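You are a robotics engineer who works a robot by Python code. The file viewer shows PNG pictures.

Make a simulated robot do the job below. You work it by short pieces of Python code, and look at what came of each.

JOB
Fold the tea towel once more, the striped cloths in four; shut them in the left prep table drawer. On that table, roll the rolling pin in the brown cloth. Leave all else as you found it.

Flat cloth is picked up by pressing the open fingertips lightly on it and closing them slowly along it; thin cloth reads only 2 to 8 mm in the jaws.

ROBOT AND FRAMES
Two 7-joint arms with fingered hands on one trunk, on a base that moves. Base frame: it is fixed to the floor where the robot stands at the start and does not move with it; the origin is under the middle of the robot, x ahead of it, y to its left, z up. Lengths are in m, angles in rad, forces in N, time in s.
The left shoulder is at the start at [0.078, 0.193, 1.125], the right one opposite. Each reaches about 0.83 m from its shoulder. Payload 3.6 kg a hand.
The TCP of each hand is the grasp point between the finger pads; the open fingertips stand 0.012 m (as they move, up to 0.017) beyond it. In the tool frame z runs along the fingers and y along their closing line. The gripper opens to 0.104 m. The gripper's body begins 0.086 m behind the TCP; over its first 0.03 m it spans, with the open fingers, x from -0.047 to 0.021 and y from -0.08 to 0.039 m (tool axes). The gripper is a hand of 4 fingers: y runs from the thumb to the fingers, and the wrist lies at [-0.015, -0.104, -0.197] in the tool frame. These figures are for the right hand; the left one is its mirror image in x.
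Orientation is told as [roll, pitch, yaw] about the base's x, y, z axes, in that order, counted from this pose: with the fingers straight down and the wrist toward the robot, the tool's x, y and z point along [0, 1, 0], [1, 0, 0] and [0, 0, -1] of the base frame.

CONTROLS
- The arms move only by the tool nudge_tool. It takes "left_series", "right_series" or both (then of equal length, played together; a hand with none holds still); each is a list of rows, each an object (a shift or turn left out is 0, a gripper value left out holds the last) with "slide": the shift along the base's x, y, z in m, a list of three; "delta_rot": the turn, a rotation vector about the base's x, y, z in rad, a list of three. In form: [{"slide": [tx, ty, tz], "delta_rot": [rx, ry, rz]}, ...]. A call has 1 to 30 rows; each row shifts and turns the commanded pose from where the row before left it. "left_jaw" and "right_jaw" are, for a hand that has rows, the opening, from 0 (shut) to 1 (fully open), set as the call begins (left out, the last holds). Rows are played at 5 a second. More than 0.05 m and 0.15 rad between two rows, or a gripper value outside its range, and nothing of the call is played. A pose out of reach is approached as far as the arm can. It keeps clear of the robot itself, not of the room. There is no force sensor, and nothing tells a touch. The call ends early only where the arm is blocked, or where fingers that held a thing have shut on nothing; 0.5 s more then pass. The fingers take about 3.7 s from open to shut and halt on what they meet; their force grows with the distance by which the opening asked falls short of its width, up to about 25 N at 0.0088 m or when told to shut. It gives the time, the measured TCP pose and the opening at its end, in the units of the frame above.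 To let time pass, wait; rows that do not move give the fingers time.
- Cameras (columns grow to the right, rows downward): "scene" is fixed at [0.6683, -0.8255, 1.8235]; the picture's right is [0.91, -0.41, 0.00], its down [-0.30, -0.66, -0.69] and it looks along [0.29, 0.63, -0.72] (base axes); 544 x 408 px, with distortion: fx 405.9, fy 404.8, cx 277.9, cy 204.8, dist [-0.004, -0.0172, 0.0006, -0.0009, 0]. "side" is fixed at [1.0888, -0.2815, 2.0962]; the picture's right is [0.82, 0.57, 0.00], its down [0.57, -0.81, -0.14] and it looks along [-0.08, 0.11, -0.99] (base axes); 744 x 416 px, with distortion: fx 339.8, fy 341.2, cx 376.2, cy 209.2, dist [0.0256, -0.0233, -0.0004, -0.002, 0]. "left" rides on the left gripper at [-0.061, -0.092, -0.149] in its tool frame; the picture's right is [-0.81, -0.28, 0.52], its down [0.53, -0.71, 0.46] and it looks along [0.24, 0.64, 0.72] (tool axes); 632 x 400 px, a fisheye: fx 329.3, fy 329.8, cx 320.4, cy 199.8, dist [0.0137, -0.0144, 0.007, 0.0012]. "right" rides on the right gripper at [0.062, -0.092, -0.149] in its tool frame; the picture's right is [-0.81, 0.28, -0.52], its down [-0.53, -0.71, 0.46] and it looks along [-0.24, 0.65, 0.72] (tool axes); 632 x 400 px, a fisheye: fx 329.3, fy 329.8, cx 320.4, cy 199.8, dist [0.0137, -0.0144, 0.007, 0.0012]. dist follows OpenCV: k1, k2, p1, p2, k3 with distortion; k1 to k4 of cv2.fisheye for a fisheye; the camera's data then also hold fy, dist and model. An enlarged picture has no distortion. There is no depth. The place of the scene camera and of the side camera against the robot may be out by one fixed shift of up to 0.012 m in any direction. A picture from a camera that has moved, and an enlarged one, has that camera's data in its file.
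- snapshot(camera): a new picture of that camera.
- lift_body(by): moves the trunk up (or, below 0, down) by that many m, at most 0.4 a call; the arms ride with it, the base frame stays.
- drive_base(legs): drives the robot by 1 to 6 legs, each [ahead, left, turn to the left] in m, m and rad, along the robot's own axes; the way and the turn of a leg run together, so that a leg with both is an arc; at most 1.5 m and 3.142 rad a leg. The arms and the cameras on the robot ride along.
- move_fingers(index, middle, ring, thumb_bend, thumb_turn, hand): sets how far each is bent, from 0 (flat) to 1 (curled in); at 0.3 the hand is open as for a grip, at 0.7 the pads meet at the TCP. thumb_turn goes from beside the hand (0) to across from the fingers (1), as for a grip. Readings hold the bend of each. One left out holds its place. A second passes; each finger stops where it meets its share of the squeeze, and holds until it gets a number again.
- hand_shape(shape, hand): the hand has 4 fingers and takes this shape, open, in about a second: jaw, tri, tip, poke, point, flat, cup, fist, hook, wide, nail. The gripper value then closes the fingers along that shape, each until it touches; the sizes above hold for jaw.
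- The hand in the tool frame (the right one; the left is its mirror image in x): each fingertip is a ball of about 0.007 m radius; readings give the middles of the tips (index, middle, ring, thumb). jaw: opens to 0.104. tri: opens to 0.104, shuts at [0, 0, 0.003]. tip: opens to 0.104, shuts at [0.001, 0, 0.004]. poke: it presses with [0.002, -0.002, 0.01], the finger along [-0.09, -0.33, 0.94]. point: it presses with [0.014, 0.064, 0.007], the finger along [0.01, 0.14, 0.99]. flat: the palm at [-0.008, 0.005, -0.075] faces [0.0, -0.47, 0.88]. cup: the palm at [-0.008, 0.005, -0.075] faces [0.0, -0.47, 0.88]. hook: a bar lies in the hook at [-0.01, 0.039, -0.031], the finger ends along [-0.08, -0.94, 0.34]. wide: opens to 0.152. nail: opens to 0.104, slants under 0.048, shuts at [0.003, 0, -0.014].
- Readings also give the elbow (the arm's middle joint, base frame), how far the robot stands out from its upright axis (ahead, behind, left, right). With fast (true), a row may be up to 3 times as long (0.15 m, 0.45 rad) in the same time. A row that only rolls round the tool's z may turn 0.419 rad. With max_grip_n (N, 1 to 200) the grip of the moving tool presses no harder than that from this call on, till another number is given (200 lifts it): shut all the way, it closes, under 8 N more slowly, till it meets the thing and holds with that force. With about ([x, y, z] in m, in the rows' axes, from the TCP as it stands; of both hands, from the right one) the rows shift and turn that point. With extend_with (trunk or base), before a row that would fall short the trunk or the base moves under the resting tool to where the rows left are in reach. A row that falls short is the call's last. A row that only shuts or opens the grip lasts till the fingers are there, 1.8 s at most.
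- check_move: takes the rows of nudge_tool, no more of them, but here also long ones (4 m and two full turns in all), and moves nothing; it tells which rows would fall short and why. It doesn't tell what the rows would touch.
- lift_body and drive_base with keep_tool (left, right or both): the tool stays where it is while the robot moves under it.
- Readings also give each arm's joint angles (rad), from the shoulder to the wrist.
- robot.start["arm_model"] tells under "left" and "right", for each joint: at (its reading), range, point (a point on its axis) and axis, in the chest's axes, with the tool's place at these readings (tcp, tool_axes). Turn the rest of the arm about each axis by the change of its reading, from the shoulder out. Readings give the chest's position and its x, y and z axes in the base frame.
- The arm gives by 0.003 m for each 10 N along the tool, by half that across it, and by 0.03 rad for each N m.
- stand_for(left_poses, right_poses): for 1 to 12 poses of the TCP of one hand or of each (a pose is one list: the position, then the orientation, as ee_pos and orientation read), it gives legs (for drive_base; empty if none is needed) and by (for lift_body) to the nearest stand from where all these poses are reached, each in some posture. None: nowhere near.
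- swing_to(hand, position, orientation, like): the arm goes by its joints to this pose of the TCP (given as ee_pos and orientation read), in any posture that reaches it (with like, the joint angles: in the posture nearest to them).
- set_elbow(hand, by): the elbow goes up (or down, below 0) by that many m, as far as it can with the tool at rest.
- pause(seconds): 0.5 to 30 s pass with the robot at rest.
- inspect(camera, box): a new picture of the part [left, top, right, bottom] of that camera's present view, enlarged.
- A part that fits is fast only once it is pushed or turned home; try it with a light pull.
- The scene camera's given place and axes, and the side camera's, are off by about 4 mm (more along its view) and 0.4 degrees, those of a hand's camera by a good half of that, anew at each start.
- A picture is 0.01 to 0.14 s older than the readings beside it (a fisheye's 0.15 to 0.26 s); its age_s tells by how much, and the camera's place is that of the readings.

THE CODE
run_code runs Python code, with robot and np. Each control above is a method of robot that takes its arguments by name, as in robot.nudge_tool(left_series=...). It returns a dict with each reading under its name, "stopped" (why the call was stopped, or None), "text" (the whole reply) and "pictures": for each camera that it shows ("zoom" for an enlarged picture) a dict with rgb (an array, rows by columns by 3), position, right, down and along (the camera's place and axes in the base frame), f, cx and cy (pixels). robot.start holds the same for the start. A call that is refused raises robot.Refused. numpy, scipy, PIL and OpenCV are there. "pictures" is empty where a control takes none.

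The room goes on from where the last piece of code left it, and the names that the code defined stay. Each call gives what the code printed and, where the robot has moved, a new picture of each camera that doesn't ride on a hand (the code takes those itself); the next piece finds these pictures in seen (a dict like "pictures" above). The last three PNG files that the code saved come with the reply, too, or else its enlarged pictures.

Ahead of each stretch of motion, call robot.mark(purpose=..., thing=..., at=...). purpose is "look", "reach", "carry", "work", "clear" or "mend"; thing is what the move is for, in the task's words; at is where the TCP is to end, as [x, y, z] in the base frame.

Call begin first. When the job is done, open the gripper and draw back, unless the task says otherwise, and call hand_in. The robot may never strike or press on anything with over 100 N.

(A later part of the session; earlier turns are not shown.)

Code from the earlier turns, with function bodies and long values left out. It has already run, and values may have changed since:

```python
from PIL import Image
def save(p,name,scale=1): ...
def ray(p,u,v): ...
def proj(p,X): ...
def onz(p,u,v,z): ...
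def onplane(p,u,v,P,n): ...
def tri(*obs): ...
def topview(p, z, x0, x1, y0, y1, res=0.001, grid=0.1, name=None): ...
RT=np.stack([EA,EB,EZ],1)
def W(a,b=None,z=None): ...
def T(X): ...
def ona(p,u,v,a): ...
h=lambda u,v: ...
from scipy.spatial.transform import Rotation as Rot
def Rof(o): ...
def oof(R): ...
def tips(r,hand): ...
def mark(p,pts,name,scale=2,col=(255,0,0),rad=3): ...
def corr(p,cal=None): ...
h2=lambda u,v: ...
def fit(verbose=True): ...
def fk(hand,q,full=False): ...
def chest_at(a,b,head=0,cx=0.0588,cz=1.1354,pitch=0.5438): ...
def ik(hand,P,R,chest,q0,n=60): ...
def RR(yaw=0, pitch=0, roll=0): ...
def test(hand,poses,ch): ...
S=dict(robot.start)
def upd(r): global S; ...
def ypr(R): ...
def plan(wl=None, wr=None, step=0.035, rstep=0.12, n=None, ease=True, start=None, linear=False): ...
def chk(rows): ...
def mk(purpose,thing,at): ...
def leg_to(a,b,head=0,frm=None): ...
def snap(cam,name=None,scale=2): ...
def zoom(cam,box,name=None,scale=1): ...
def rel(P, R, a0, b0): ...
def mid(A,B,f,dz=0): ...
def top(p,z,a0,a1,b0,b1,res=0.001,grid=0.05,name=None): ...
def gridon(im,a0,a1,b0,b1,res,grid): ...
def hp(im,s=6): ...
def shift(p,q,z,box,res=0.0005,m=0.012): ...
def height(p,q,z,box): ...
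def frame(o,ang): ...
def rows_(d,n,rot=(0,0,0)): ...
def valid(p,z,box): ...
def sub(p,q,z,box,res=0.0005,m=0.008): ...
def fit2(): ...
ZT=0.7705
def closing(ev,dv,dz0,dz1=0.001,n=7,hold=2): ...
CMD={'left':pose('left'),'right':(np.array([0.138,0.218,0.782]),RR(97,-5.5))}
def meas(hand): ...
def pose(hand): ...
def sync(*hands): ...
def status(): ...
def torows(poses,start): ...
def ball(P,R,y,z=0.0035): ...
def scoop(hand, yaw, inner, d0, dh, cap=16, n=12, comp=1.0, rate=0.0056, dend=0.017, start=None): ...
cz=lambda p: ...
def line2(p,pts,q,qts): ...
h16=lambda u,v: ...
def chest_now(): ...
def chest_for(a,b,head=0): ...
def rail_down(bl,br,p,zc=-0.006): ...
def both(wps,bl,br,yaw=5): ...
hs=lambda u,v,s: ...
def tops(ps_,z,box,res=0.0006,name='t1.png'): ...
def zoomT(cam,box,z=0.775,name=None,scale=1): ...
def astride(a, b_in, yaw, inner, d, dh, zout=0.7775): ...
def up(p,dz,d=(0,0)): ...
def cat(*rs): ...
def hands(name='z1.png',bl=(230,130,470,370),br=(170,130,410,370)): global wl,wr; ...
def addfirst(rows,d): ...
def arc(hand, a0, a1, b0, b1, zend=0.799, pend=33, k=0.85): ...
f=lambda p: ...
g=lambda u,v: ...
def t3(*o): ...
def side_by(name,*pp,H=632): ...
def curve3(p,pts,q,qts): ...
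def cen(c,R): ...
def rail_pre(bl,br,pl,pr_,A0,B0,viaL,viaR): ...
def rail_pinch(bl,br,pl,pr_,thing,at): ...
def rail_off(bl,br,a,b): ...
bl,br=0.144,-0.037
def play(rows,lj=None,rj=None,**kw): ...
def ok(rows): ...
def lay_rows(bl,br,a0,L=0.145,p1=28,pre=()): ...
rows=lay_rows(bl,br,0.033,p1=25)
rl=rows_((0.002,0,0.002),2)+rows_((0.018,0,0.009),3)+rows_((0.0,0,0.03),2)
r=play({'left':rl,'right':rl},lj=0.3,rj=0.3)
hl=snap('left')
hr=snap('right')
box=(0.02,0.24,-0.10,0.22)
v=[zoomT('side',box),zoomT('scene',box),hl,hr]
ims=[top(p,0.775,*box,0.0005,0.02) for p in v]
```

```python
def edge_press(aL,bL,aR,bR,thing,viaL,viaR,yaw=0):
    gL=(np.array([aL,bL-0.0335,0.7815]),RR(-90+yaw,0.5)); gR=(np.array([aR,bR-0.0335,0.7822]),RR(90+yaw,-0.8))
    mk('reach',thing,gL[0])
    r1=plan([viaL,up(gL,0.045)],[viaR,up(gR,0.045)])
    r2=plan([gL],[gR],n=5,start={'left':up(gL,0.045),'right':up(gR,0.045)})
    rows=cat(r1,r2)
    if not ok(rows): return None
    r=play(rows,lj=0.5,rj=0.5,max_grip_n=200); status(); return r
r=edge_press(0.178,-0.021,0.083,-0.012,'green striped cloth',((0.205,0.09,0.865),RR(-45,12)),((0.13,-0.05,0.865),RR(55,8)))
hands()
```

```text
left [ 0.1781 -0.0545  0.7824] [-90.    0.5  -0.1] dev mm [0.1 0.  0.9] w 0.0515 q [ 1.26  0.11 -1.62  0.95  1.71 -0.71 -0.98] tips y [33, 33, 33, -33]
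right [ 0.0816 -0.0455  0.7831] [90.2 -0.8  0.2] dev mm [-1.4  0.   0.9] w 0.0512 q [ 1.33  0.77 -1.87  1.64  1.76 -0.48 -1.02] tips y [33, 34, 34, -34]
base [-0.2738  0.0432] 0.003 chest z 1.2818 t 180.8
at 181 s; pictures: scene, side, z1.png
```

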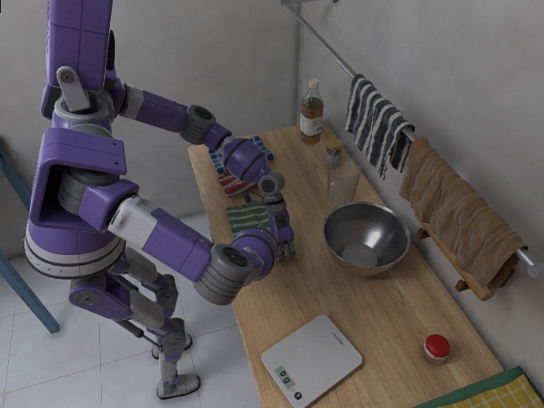

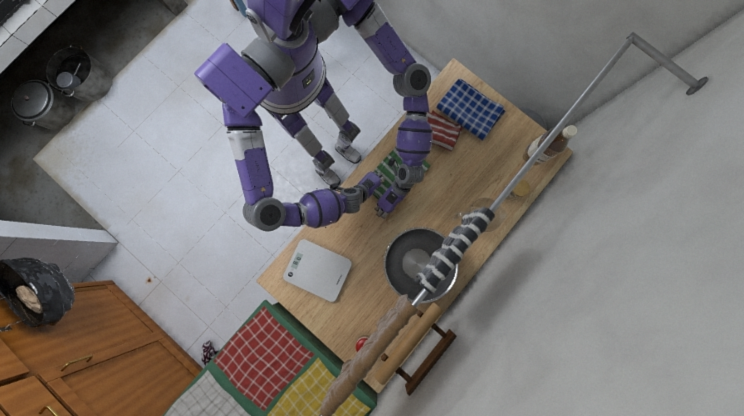

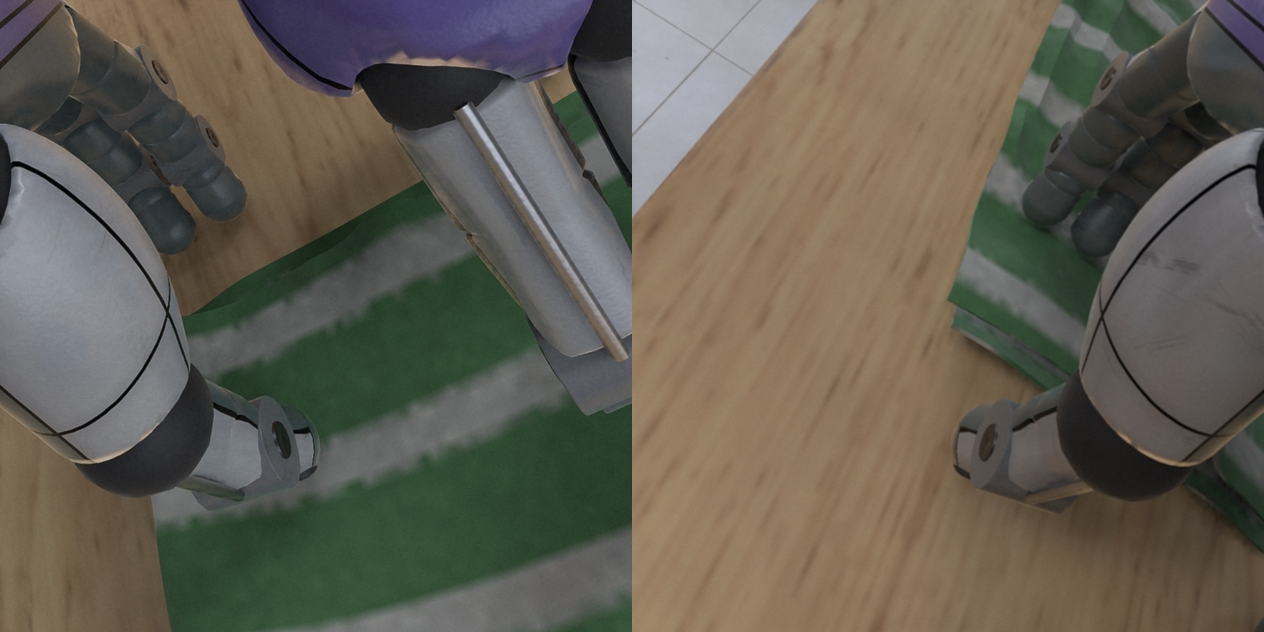

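```python
def edge_close(dzL=-0.0009,dzR=-0.0009):
    f=lambda dz: rows_((0,0.003,dz),1)+rows_((0,0.019,0),8)+rows_((0,0,0.0004),2)
    r=play({'left':f(dzL),'right':f(dzR)},lj=0,rj=0); status(); return r
r=edge_close()
hands('z2.png',(260,180,420,340),(240,170,400,330))
mk('work','green striped cloth',(0.178,0.15,0.80))
r=play({'left':rows_((0,0.014,0.045),5),'right':rows_((0,0.014,0.045),5)}); status()
hands('z1.png',(240,150,490,400),(200,150,450,400))
```

```text
left [ 0.1782 -0.0324  0.7838] [-90.    0.3  -0. ] dev mm [0.2 0.1 2.8] w 0.0 q [ 1.26  0.18 -1.61  1.02  1.7  -0.71 -0.98] tips y [2, 4, 0, -11]
right [ 0.0815 -0.0232  0.7833] [90.2 -0.7  0.2] dev mm [-1.5  0.3  1.6] w 0.0 q [ 1.36  0.71 -1.91  1.64  1.71 -0.45 -0.92] tips y [1, 2, 0, -11]
base [-0.2738  0.0432] 0.003 chest z 1.2815 t 183.4
left [ 0.1781 -0.0172  0.8261] [-90.    0.4  -0. ] dev mm [0.1 1.3 0.1] w 0.0 q [ 1.35  0.29 -1.64  1.22  1.68 -0.73 -0.85] tips y [3, 2, 0, -6]
right [ 0.0812 -0.0088  0.8271] [90.2 -0.7  0.2] dev mm [-1.8  0.7  0.4] w 0.0 q [ 1.48  0.73 -1.95  1.77  1.62 -0.47 -0.73] tips y [1, 2, 0, -12]
base [-0.2738  0.0432] 0.003 chest z 1.2821 t 185.1
at 185 s; pictures: scene, side, z2.png, z1.png
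```

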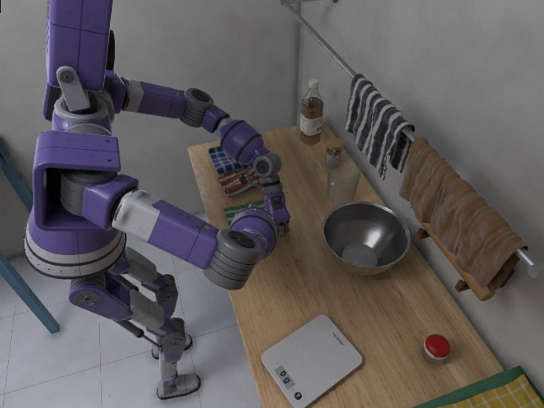

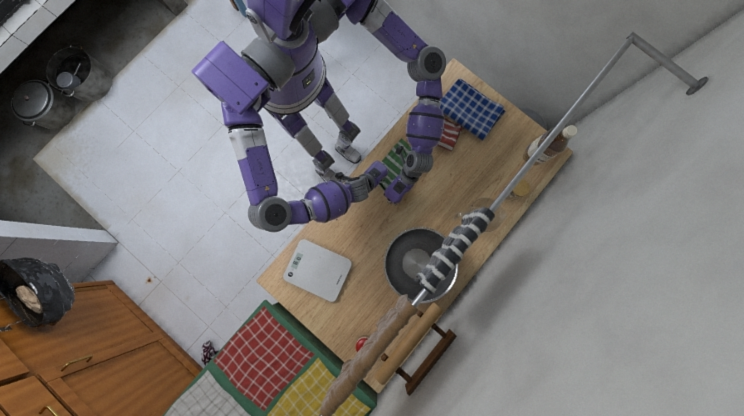

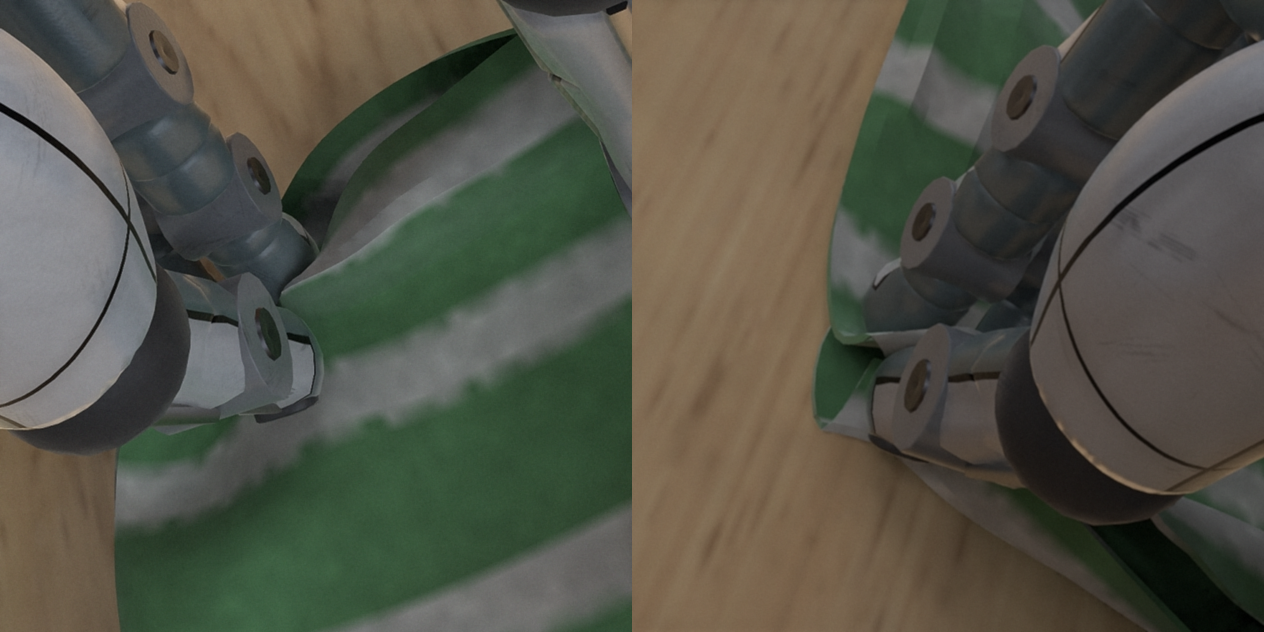

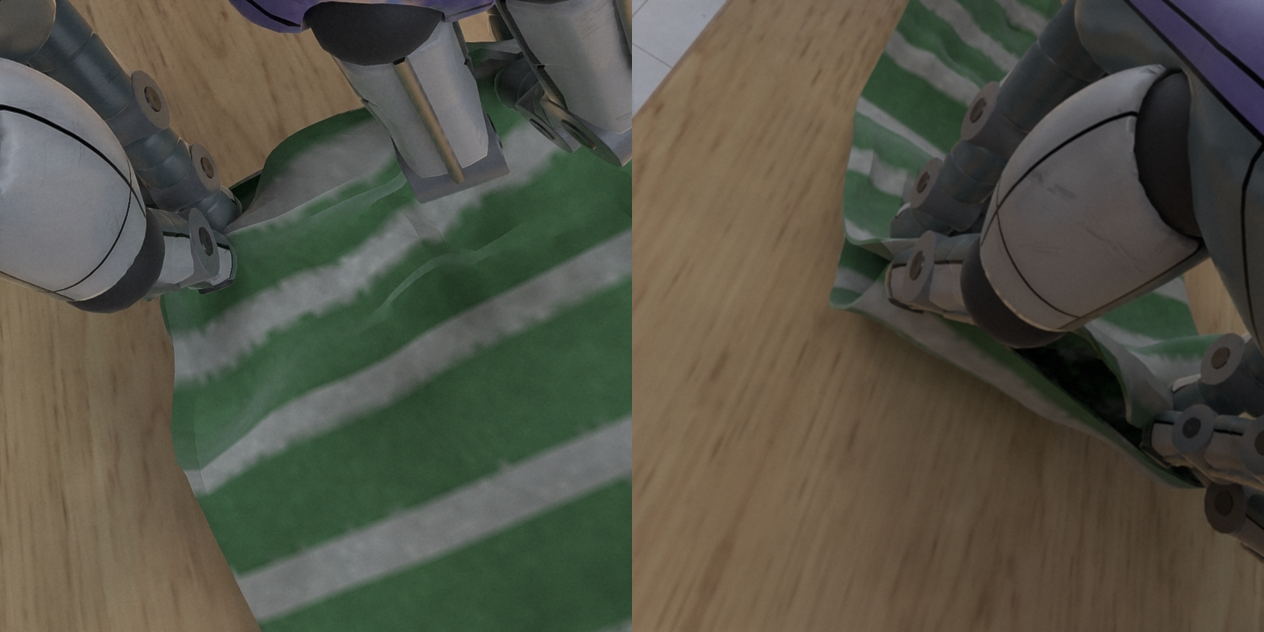

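```python
rows=plan(arc('left',0.178,0.181,-0.041,0.161,k=0.98,pend=31),arc('right',0.083,0.083,-0.039,0.173,k=0.98,pend=31),step=0.015)
if ok(rows): r=play(rows); status()
box=(0.02,0.24,0.0,0.24); zc=zoomT('scene',box); zl2=zoom('left',[200,120,480,400]); zr3=zoom('right',[130,130,400,400]); side_by('z1.png',zl2,zr3,zc,H=560)
```

```text
left [0.1805 0.1618 0.7995] [-90.  -31.   -0.1] dev mm [-0.5  0.8  0.5] w 0.0 q [ 0.99  0.52 -1.09  0.74  2.37 -1.24 -2.02] tips y [3, 3, 0, -7]
right [0.0818 0.1732 0.7993] [90.  31.1  0.1] dev mm [-1.2  0.2  0.3] w 0.0 q [ 1.35 -0.15 -1.8   1.12  1.2  -1.14 -0.18] tips y [2, 2, 0, -9]
base [-0.2738  0.0432] 0.003 chest z 1.2814 t 189.8
at 190 s; pictures: scene, side, z1.png
```

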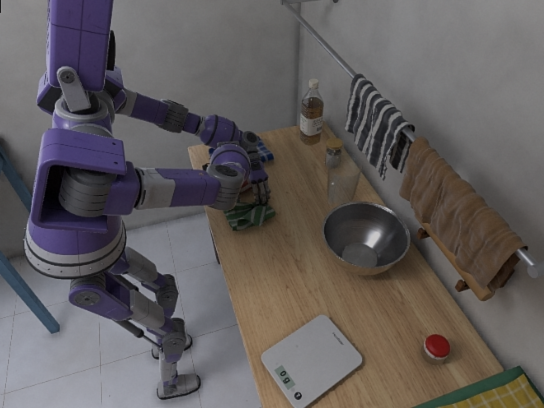

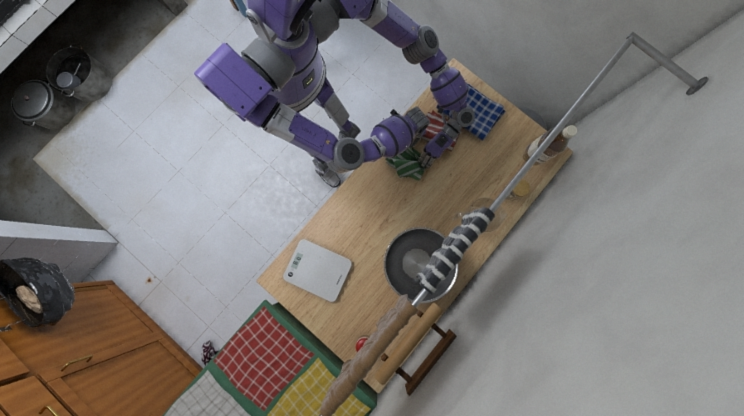

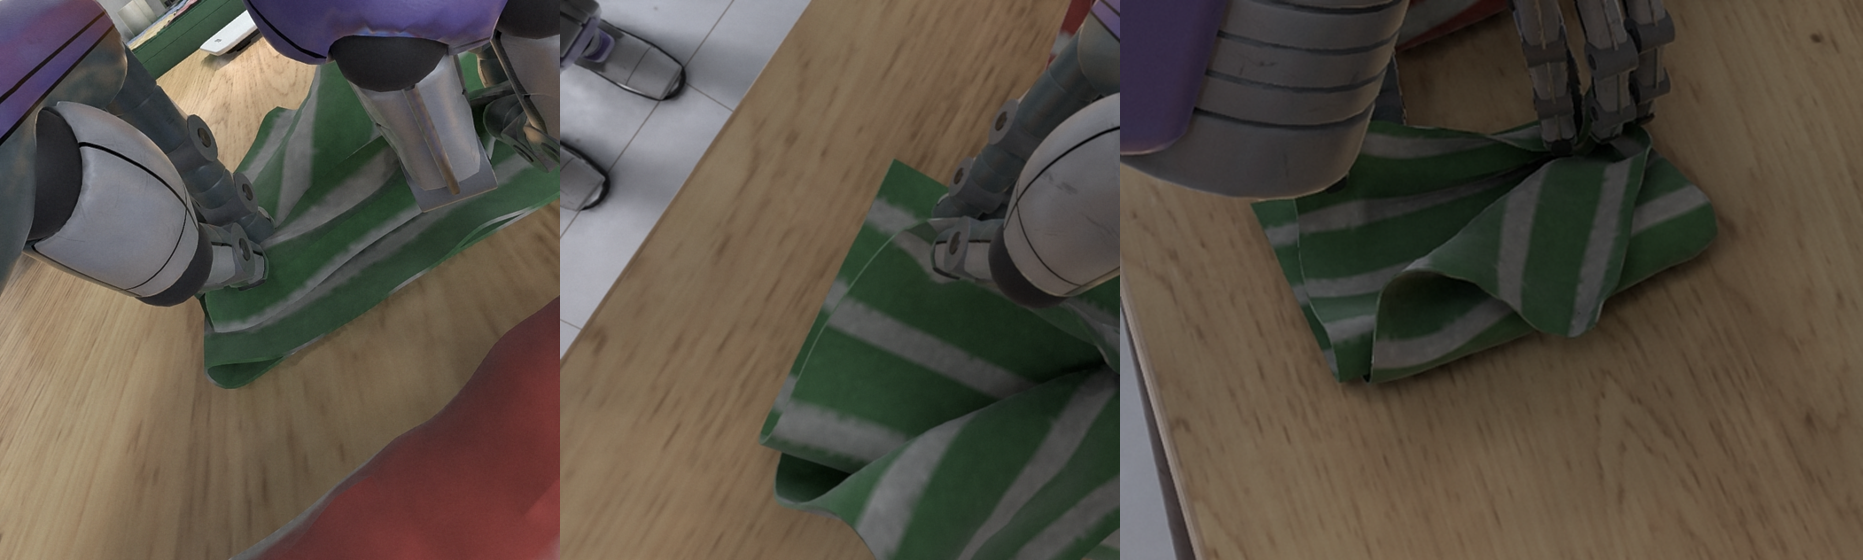

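```python
box=(0.02,0.26,-0.02,0.22); zs=zoomT('side',box); zc=zoomT('scene',box); hr=snap('right')
ims=[top(p,0.785,*box,0.0005,0.02) for p in (zs,zc,hr)]; Image.fromarray(np.hstack(ims)).save('t1.png')
zc=zoom('scene',[222,196,282,241]); zs=zoom('side',[378,140,448,185]); side_by('z1.png',zc,zs,H=600); print(zc['rgb'].shape,zs['rgb'].shape)
```

```text
(410, 544, 3) (417, 744, 3)
at 192 s; pictures: t1.png, z1.png
```

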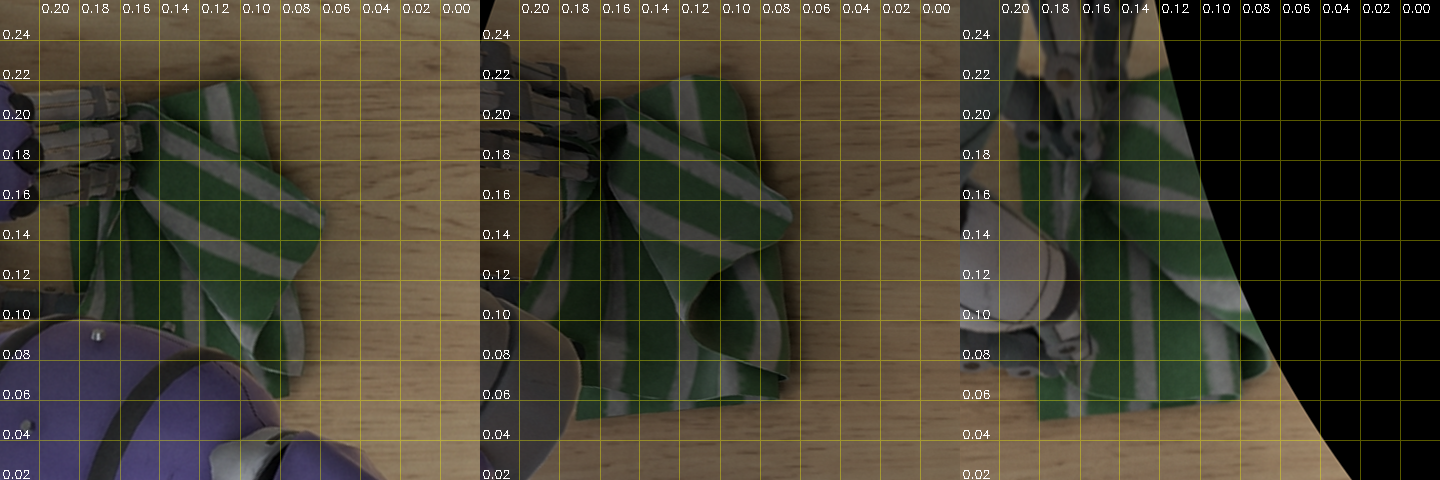

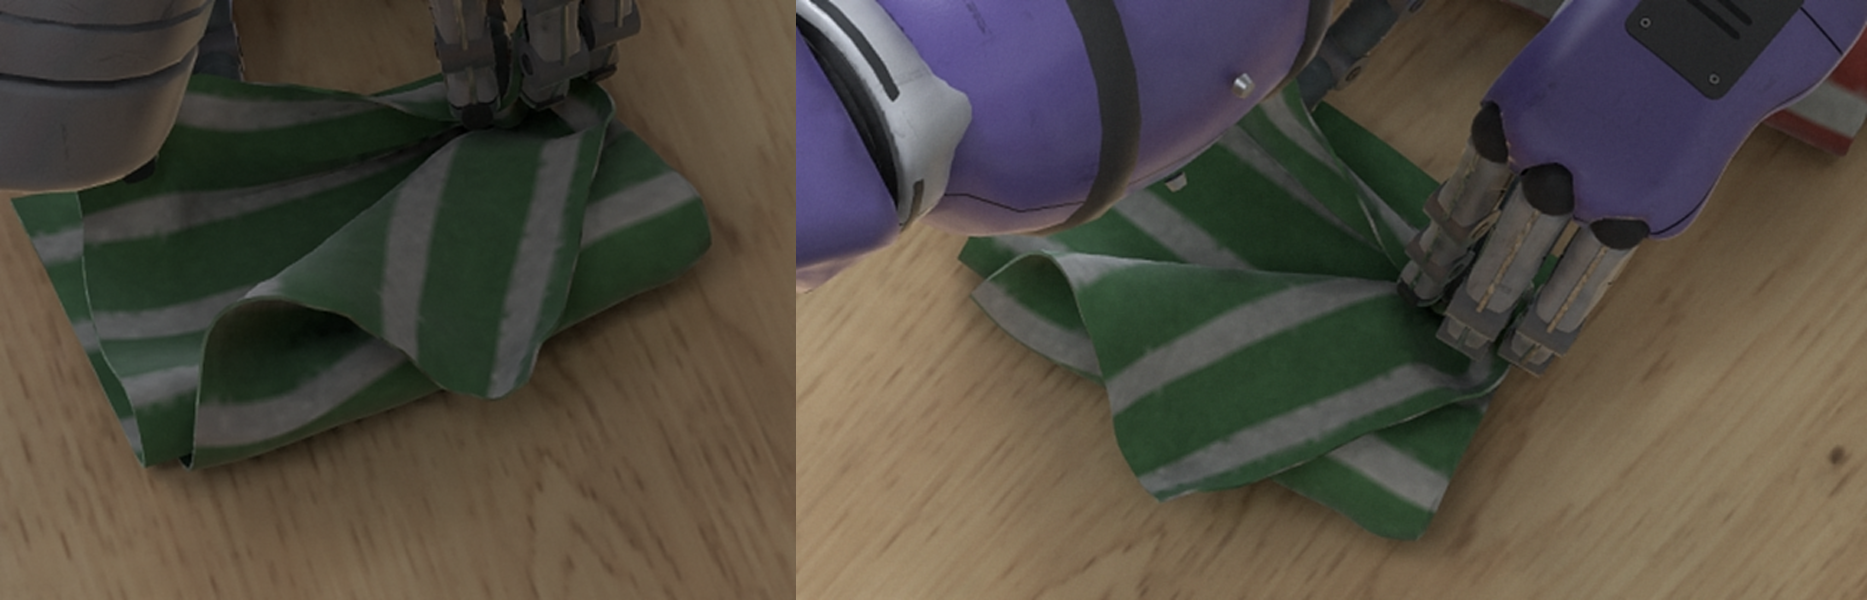

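```python
def t2(uc,us): 
    X,e=tri((zc,*hs(*uc,600/410)),(zs,*hs(us[0]-796,us[1],600/417))); return T(X),e[0]
print('stripe1 end',t2((500,397),(1155,492)),'stripe2 end',t2((405,348),(1110,400)),'arch',t2((262,297),(1052,257)),'near fold',t2((192,468),(972,297)))
print('edge',curve3(zc,[hs(u,v,600/410) for u,v in [(530,378),(540,345),(570,295),(590,200)]],zs,[hs(u-796,v,600/417) for u,v in [(1160,500),(1230,487),(1300,460),(1400,415),(1480,392)]]))
print('hem',curve3(zc,[hs(u,v,600/410) for u,v in [(455,392),(420,362),(350,320)]],zs,[hs(u-796,v,600/417) for u,v in [(1160,500),(1120,445),(1105,385),(1080,305)]]))
print('fold',curve3(zc,[hs(u,v,600/410) for u,v in [(690,190),(590,222)]],zs,[hs(u-796,v,600/417) for u,v in [(1445,495),(1340,440),(1300,420)]]))
```

```text
stripe1 end (array([0.152 , 0.0583, 0.7903]), 0.001) stripe2 end (array([0.1281, 0.0654, 0.8107]), 0.0008) arch (array([0.0932, 0.0816, 0.8266]), 0.004) near fold (array([0.0725, 0.0702, 0.7799]), 0.0001)
edge [(array([0.1602, 0.0627, 0.7901]), 0.0), (array([0.1632, 0.0624, 0.802 ]), 0.0), (array([0.2015, 0.1697, 0.6954]), 0.0002), (array([0.2043, 0.1546, 0.7487]), 0.0)]
hem [(array([0.1395, 0.06  , 0.7954]), 0.0002), (array([0.1317, 0.0628, 0.8067]), 0.0002), (array([0.1169, 0.0712, 0.8188]), 0.0002)]
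fold [(array([0.2188, 0.1118, 0.7907]), 0.0006), (array([0.1896, 0.1046, 0.7957]), 0.0001)]
at 192 s; pictures: none, as the robot has not moved
```

```python
mk('mend','green striped cloth',(0.14,0.08,0.81))
rl=rows_((0,0.002,0.002),2)+rows_((0,0.026,0.008),4)+rows_((0,0.004,0.04),2)
r=play({'left':rl,'right':rl},lj=0.4,rj=0.4)
Rg=RR(95,-33)
rows=plan([((0.20,0.27,0.94),RR(-65,-24)),((0.21,0.30,1.02),RR(-38,-14))],[((0.10,0.12,0.885),RR(92,0)),cen((0.118,0.045,0.845),Rg)])
if ok(rows): r=play(rows); status()
box=(0.03,0.25,0.02,0.22); zl_=zoomT('left',box); zr2=zoom('right',[170,130,420,380]); zs=zoomT('side',box)
side_by('z1.png',zr2,zl_); tops([zs,zl_],0.785,box,0.0005)
```

```text
left [0.2104 0.3012 1.0207] [-37.9 -14.1  -0. ] dev mm [0.4 1.2 0.7] w 0.0418 q [ 1.34  1.34 -1.28  1.91  1.53 -0.53 -0.18] tips y [28, 28, 28, -29]
right [0.1169 0.0434 0.8483] [ 95.  -33.4  -0. ] dev mm [-1.3  0.3  0.4] w 0.0415 q [ 0.8   0.56 -0.97  1.35  2.1  -0.99 -1.65] tips y [28, 29, 29, -30]
base [-0.2738  0.0432] 0.003 chest z 1.2818 t 196.7
at 197 s; pictures: scene, side, z1.png, t1.png
```

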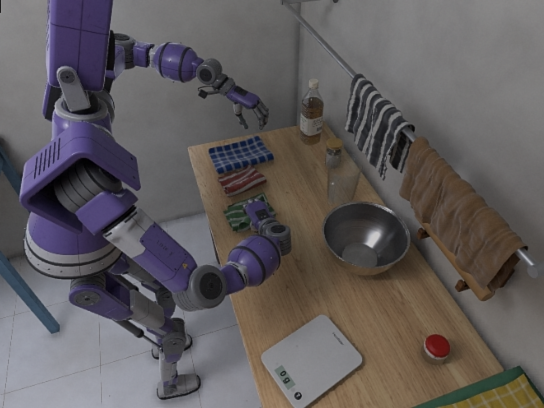

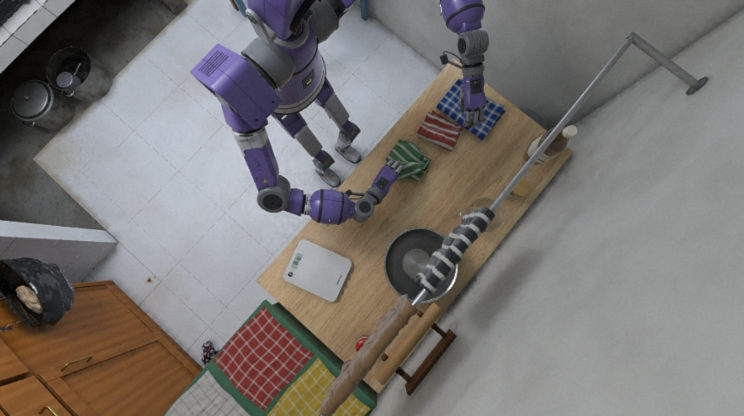

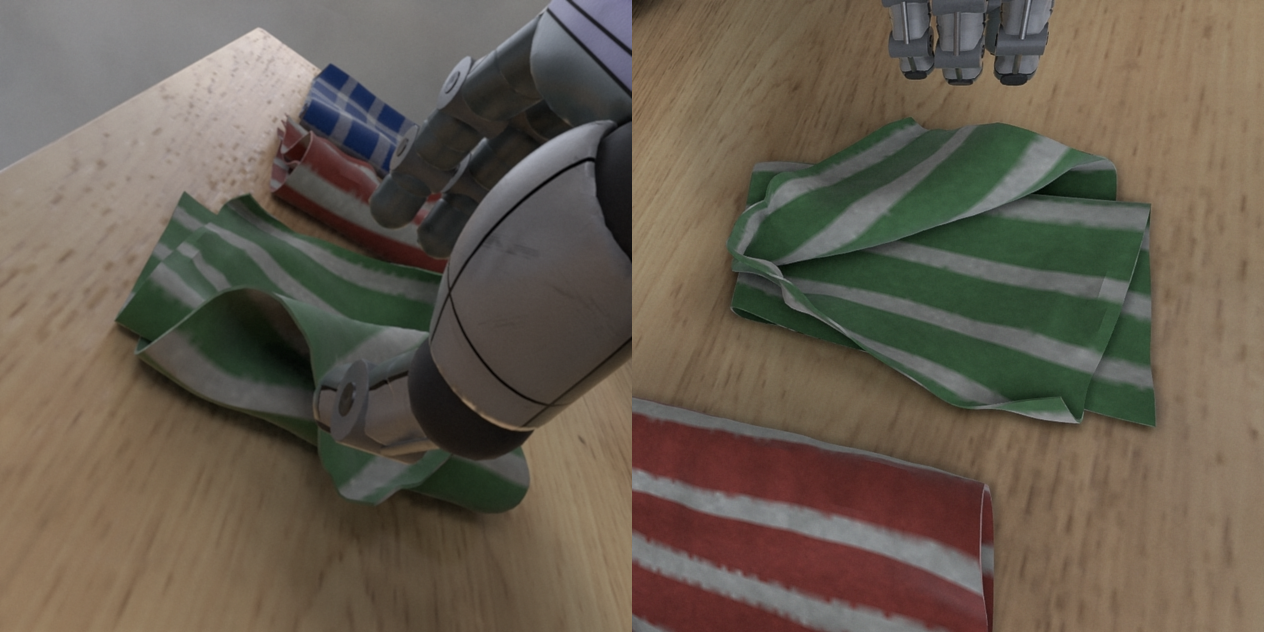

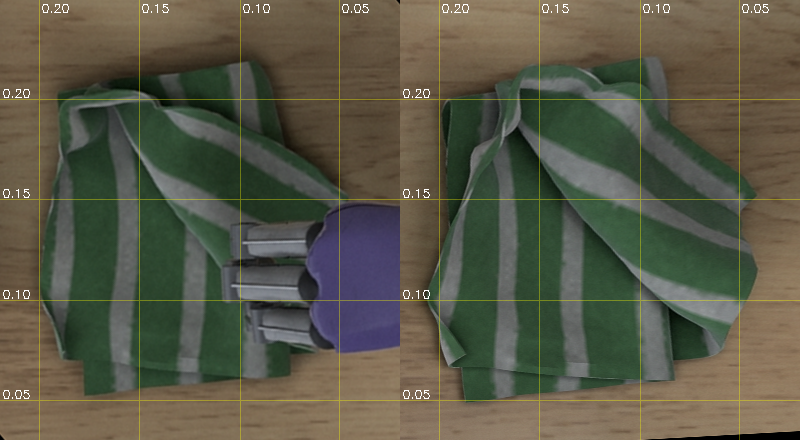

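```python
for X in curve3(zr2,[(200,305),(250,288),(295,320),(312,370),(320,440),(340,490),(375,503)],zl_,[(482,163),(428,143),(368,124),(328,128),(293,130),(278,118)]): print(X)
print(T(tri((zr2,375,503),(zl_,278,118))[0]),tri((zr2,375,503),(zl_,278,118))[1])
print('tube',[T(onz(zr2,u,v,0.778)) for u,v in [(200,398),(310,440),(420,492)]])
```

```text
(array([0.0814, 0.0689, 0.8006]), 0.0002)
(array([0.0912, 0.0727, 0.8122]), 0.0001)
(array([0.1075, 0.0673, 0.8142]), 0.0001)
(array([0.1198, 0.0621, 0.8061]), 0.0)
(array([0.1331, 0.0544, 0.7923]), 0.0001)
(array([0.1456, 0.0491, 0.7849]), 0.0001)
(array([0.1531, 0.0455, 0.7896]), 0.0019)
[0.1531 0.0455 0.7896] [0.0019, 0.0019]
tube [array([0.0975, 0.0615, 0.778 ]), array([0.1365, 0.0713, 0.778 ]), array([0.1815, 0.0778, 0.778 ])]
at 197 s; pictures: none, as the robot has not moved
```

```python
def by_thumb(t,R,half): return (np.array(t,float)-RT.T@R@np.array([0,-half,0.003]),R)
Rg=RR(88,-33)
rows=plan(None,[by_thumb(t,Rg,0.0295) for t in [(0.099,0.040,0.803),(0.107,0.074,0.8005),(0.124,0.074,0.804),(0.134,0.070,0.810)]],step=0.008)
r=play(rows); status(); print(T(tips(S,'right')))
zl_=zoomT('left',box); zr2=zoom('right',[190,150,420,380]); side_by('z1.png',zr2,zl_)
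```

```text
left [0.2104 0.3008 1.0205] [-37.9 -14.1  -0. ] dev mm [0.4 0.8 0.5] w 0.0418 q [ 1.34  1.34 -1.28  1.91  1.54 -0.53 -0.18] tips y [28, 28, 28, -29]
right [0.1333 0.0932 0.8284] [ 88.6 -33.2  -0.1] dev mm [-1.5  0.1 -0.2] w 0.0415 q [ 0.79  0.44 -0.99  1.28  2.04 -0.83 -1.61] tips y [28, 29, 29, -30]
base [-0.2738  0.0432] 0.003 chest z 1.2816 t 200.3
[[0.1277 0.1193 0.8401]
 [0.1453 0.119  0.8408]
 [0.1608 0.1167 0.8443]
 [0.1329 0.0698 0.81  ]]
at 201 s; pictures: scene, side, z1.png
```

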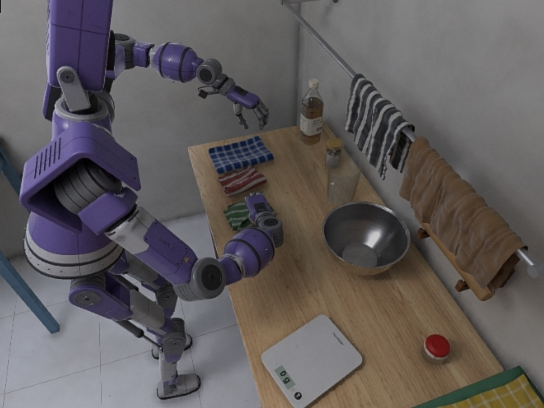

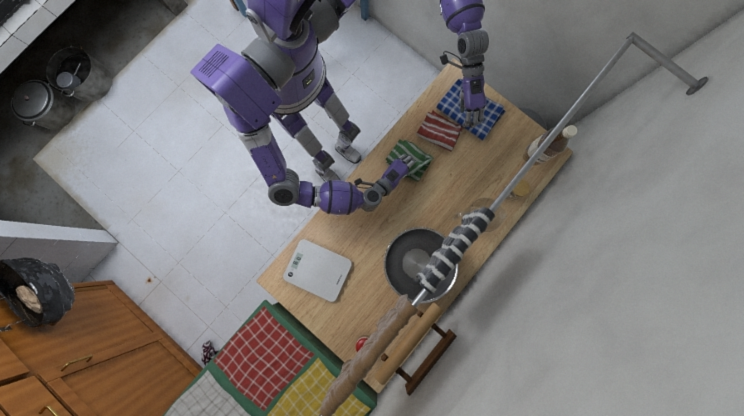

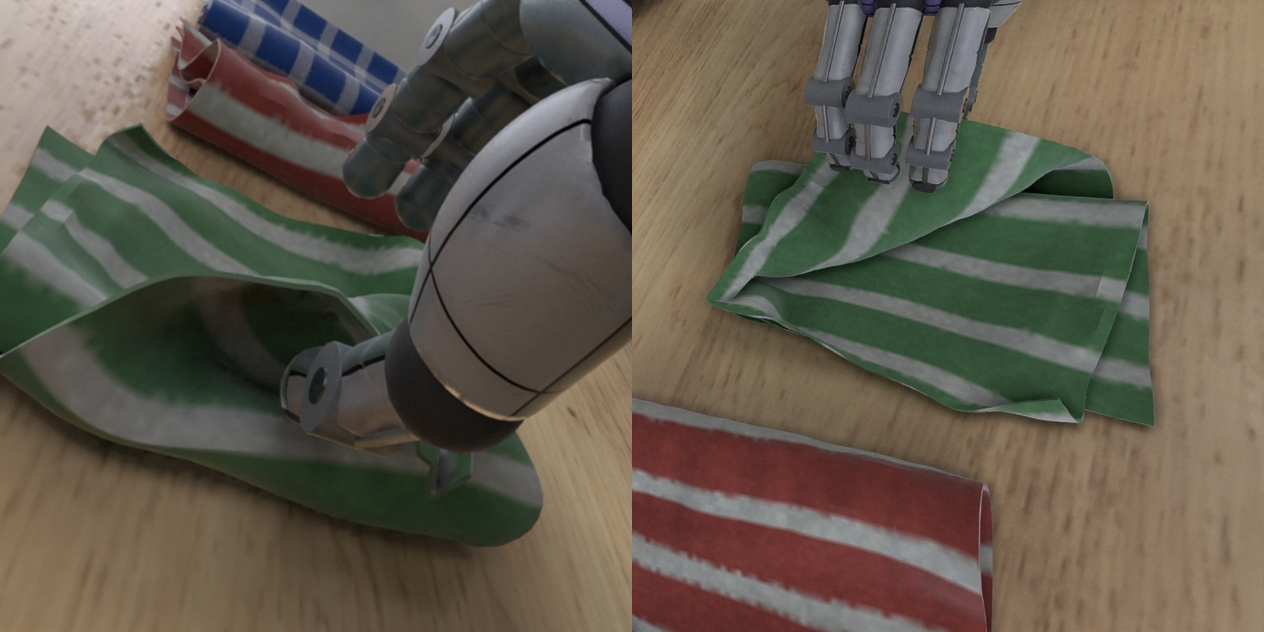

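```python
zs=zoom('side',[385,145,445,185]); zr3=zoom('right',[290,250,400,360]); side_by('z1.png',zs,zr3)
tops([zs,zl_],0.80,box,0.0005)
```

```text
at 201 s; pictures: z1.png, t1.png
```

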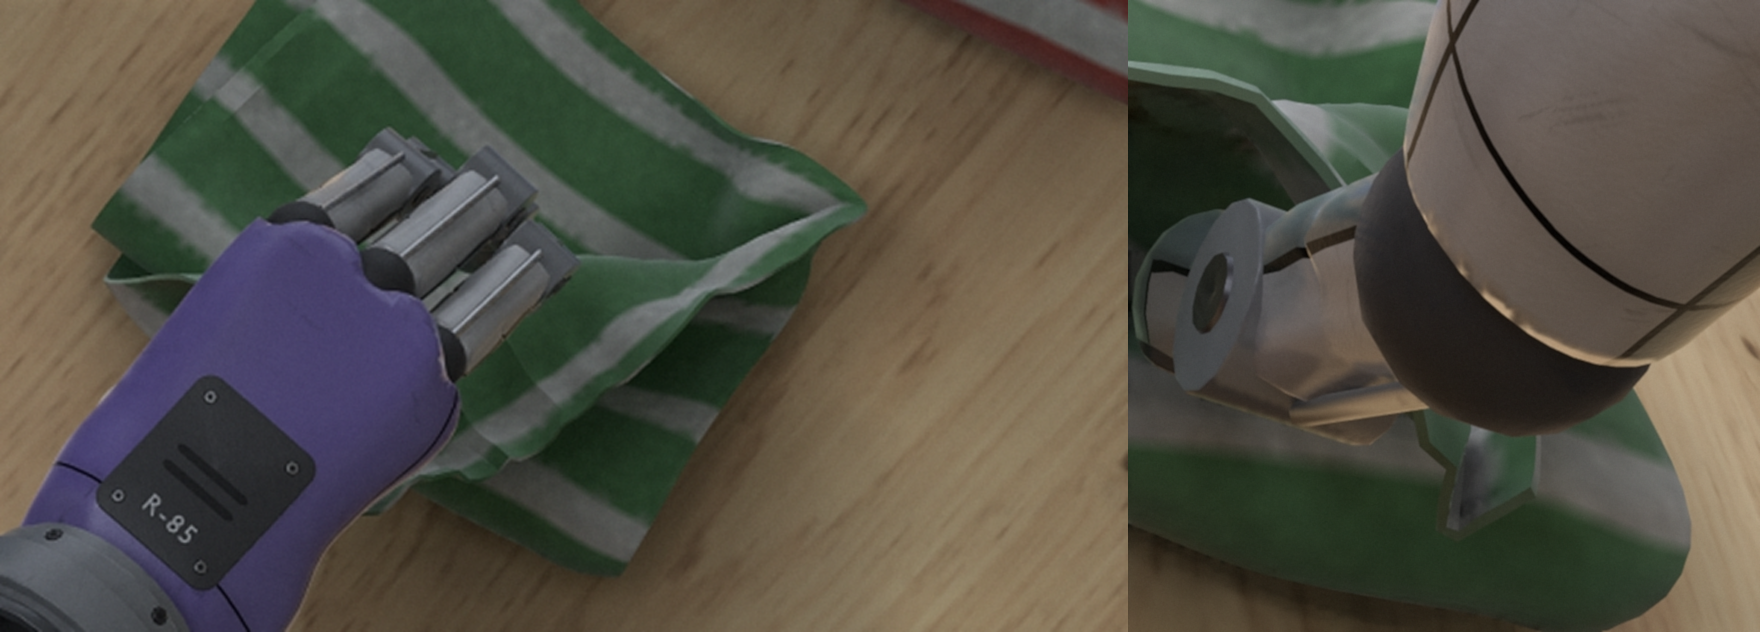

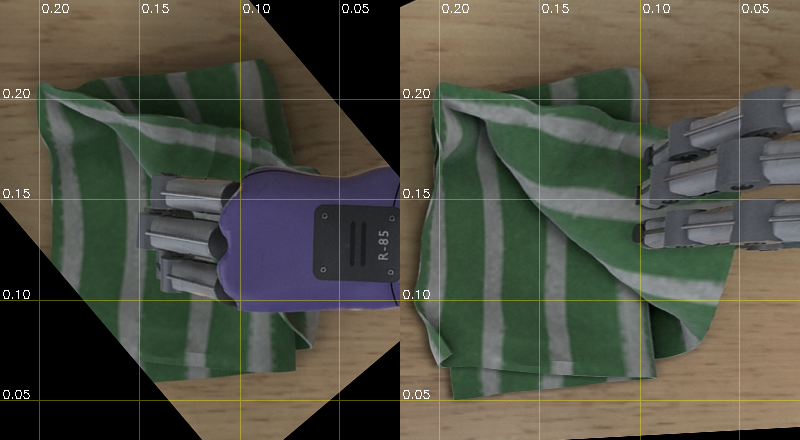

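```python
Rg=RR(50,-35)
rows=plan(None,[by_thumb((0.136,0.074,0.808),RR(68,-34),0.0295),by_thumb((0.146,0.080,0.807),Rg,0.0295)],step=0.01)
if ok(rows):
    r=play(rows)
    ey=RT.T@Rg[:,1]
    r=play({'right':rows_(-ey*0.016,7)+rows_((0,0,0.002),1)},rj=0); status()
    r=play({'right':rows_((-0.004,0.004,0.022),3)}); status()
zl_=zoomT('left',box,0.79); zr2=zoom('right',[190,150,420,380]); side_by('z1.png',zr2,zl_)
```

```text
left [0.2104 0.3008 1.0205] [-37.9 -14.1  -0. ] dev mm [0.4 0.8 0.5] w 0.0418 q [ 1.34  1.34 -1.28  1.91  1.54 -0.53 -0.18] tips y [28, 28, 28, -29]
right [0.1507 0.0875 0.8199] [ 50.2 -35.1   0.1] dev mm [-1.3  0.4  0.7] w 0.0 q [ 0.91  0.61 -1.54  1.62  2.01  0.31 -1.16] tips y [6, 4, 0, -10]
base [-0.2738  0.0432] 0.003 chest z 1.2818 t 205.2
left [0.2105 0.3008 1.0205] [-37.9 -14.1  -0. ] dev mm [0.5 0.8 0.5] w 0.0418 q [ 1.34  1.34 -1.28  1.91  1.54 -0.53 -0.18] tips y [28, 28, 28, -29]
right [0.1467 0.0918 0.8413] [ 50.2 -35.1   0.1] dev mm [-1.3  0.6  0.1] w 0.0 q [ 0.98  0.64 -1.61  1.71  2.17  0.37 -1.28] tips y [8, 5, -1, -4]
base [-0.2738  0.0432] 0.003 chest z 1.2819 t 206.2
at 206 s; pictures: scene, side, z1.png
```

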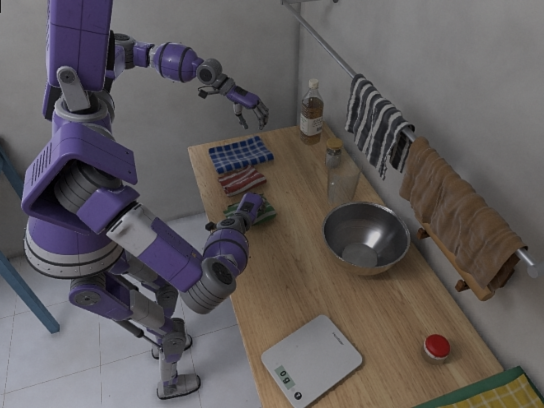

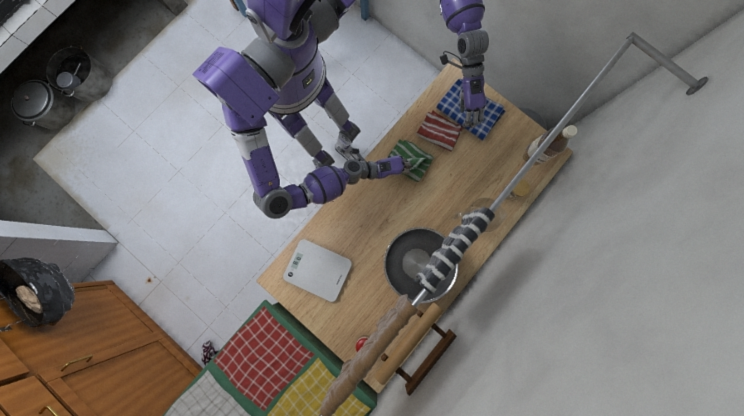

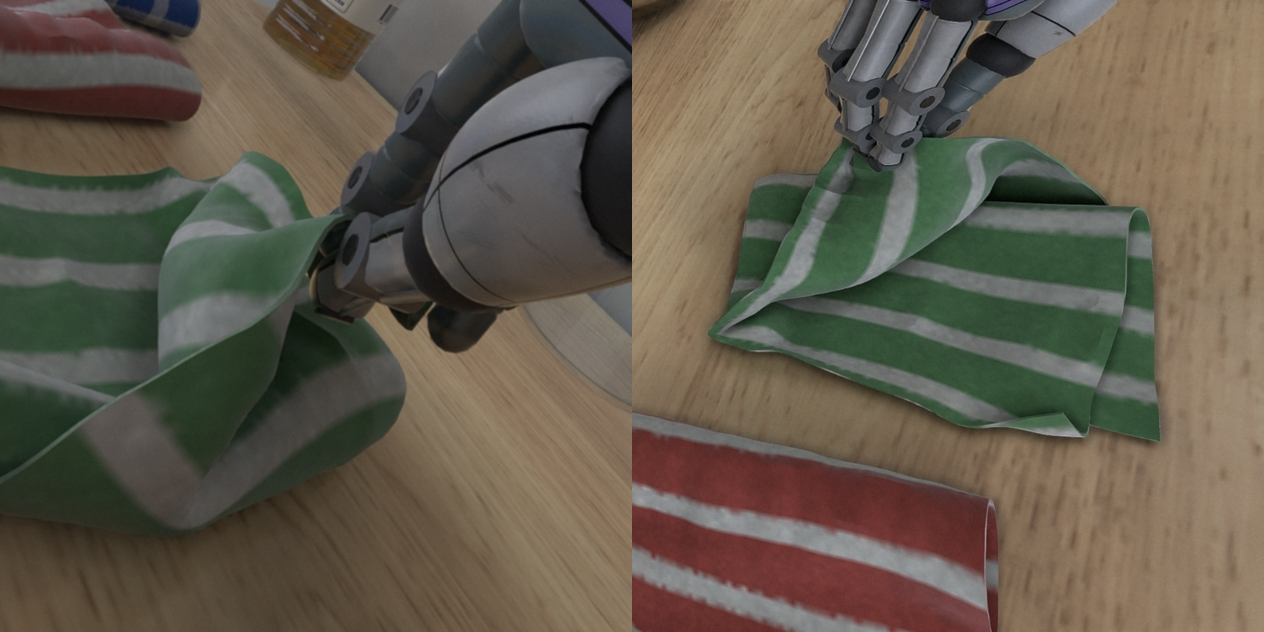

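```python
cn=T(onz(zl_,528,441,0.772)); print(cn)
mk('work','green striped cloth',(cn[0]+0.014,cn[1]-0.03,0.80))
w=[((0.118,0.112,0.845),RR(68,-15,-8)),((0.088,0.138,0.832),RR(85,8,-17)),((cn[0]+0.014,cn[1]-0.030,0.802),RR(95,22,-22))]
rows=plan(None,w,step=0.012)
if ok(rows): r=play(rows); status()
box=(0.02,0.25,0.03,0.24); zl_=zoomT('left',box,0.79); zr2=zoom('right',[170,150,420,400]); zs=zoomT('side',box); zc=zoomT('scene',box); side_by('z1.png',zr2,zl_,zc,H=560)
```

```text
[0.0479 0.1813 0.772 ]
NOT OK 15 right hand would fall short: row 8, 9, 10, 11, 12, 13, 15 (row 8: joint 3, 5 at its end (1 is at the shoulder); short by 0.008 m and 0.105 rad; another posture of the arm reaches the last pose; with extend_with the robot looks for a place from which the rows are in reach)
right fingertips at the last pose, as now bent (base frame): [[0.897, 0.131, 0.793], [0.91, 0.129, 0.798], [0.925, 0.128, 0.812], [0.9, 0.12, 0.8]]
at 206 s; pictures: scene, side, z1.png
```

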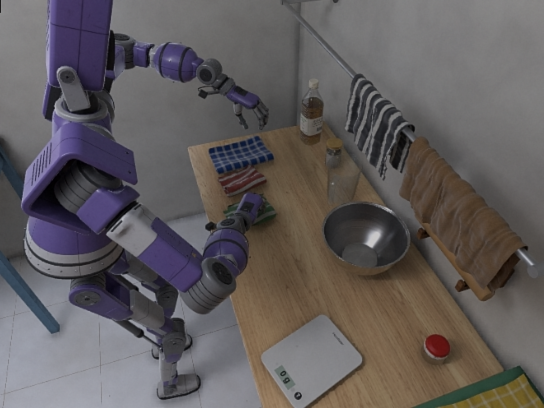

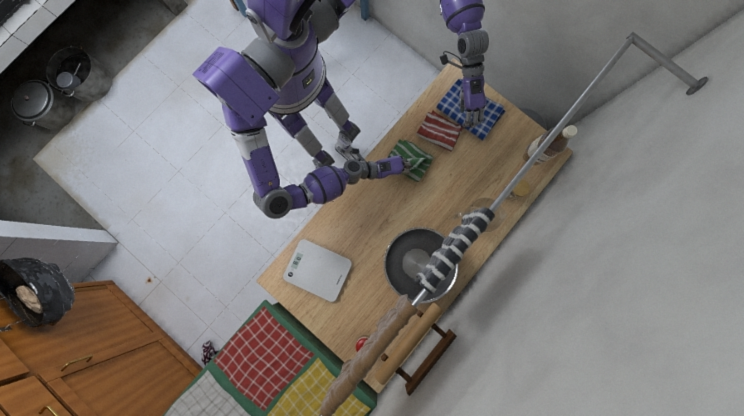

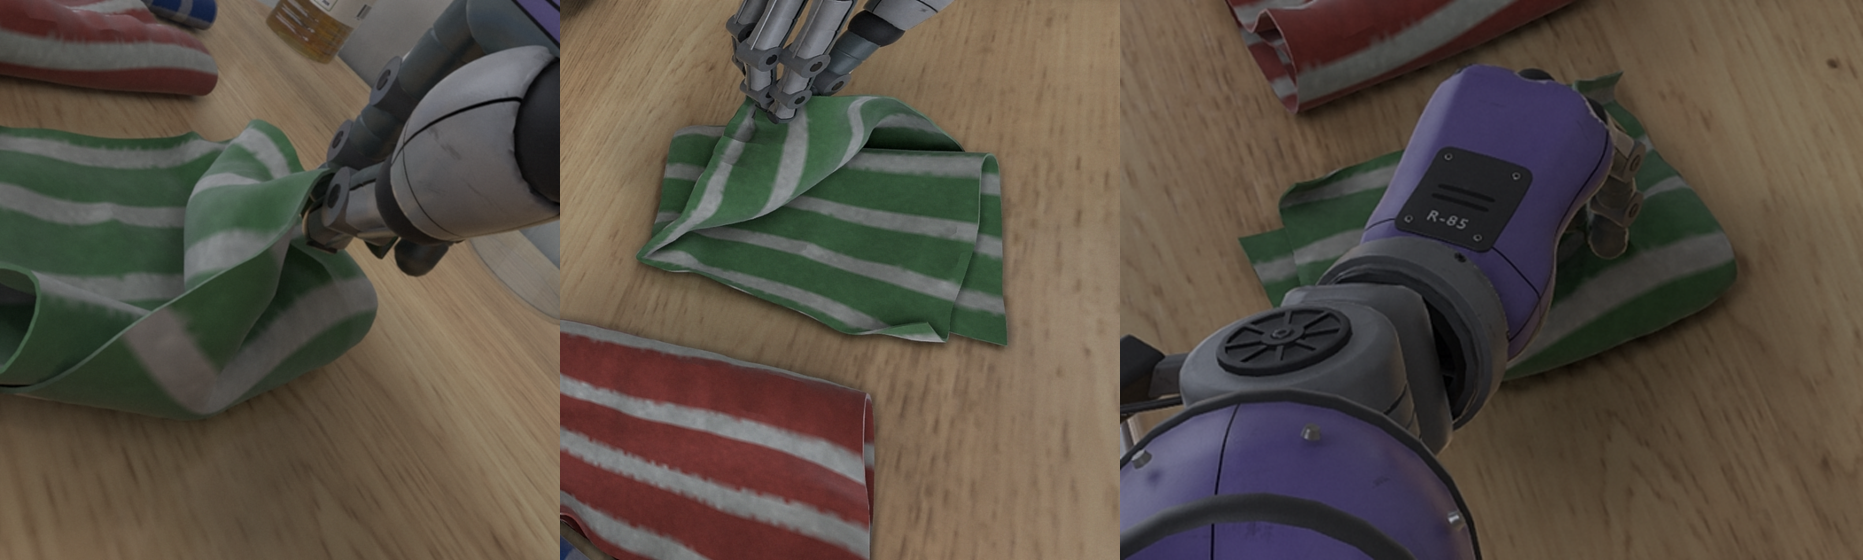

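```python
for rl_ in (-18,-10,0):
    w=[((0.135,0.102,0.845),RR(78,-33,3)),((0.112,0.118,0.843),RR(92,-18,rl_*0.2)),((0.086,0.139,0.830),RR(95,5,rl_*0.6)),((0.066,0.157,0.802),RR(95,22,rl_))]
    rows=plan(None,w,step=0.012)
    if ok(rows): print(rl_); r=play(rows); status(); break
zl_=zoomT('left',box,0.79); zr2=zoom('right',[170,150,420,400]); zs=zoomT('side',box); zc=zoomT('scene',box); side_by('z1.png',zr2,zl_,zc,H=560)
```

```text
-18
left [0.2105 0.3009 1.0206] [-37.9 -14.1  -0. ] dev mm [0.5 0.9 0.6] w 0.0418 q [ 1.34  1.34 -1.28  1.91  1.54 -0.53 -0.18] tips y [28, 28, 28, -29]
right [0.065  0.1572 0.8025] [ 95.2  21.8 -17.7] dev mm [-1.   0.2  0.5] w 0.0 q [ 1.18  0.12 -1.69  1.6   0.65 -1.13 -0.16] tips y [8, 8, -1, 0]
base [-0.2738  0.0432] 0.003 chest z 1.2818 t 210.2
at 210 s; pictures: scene, side, z1.png
```

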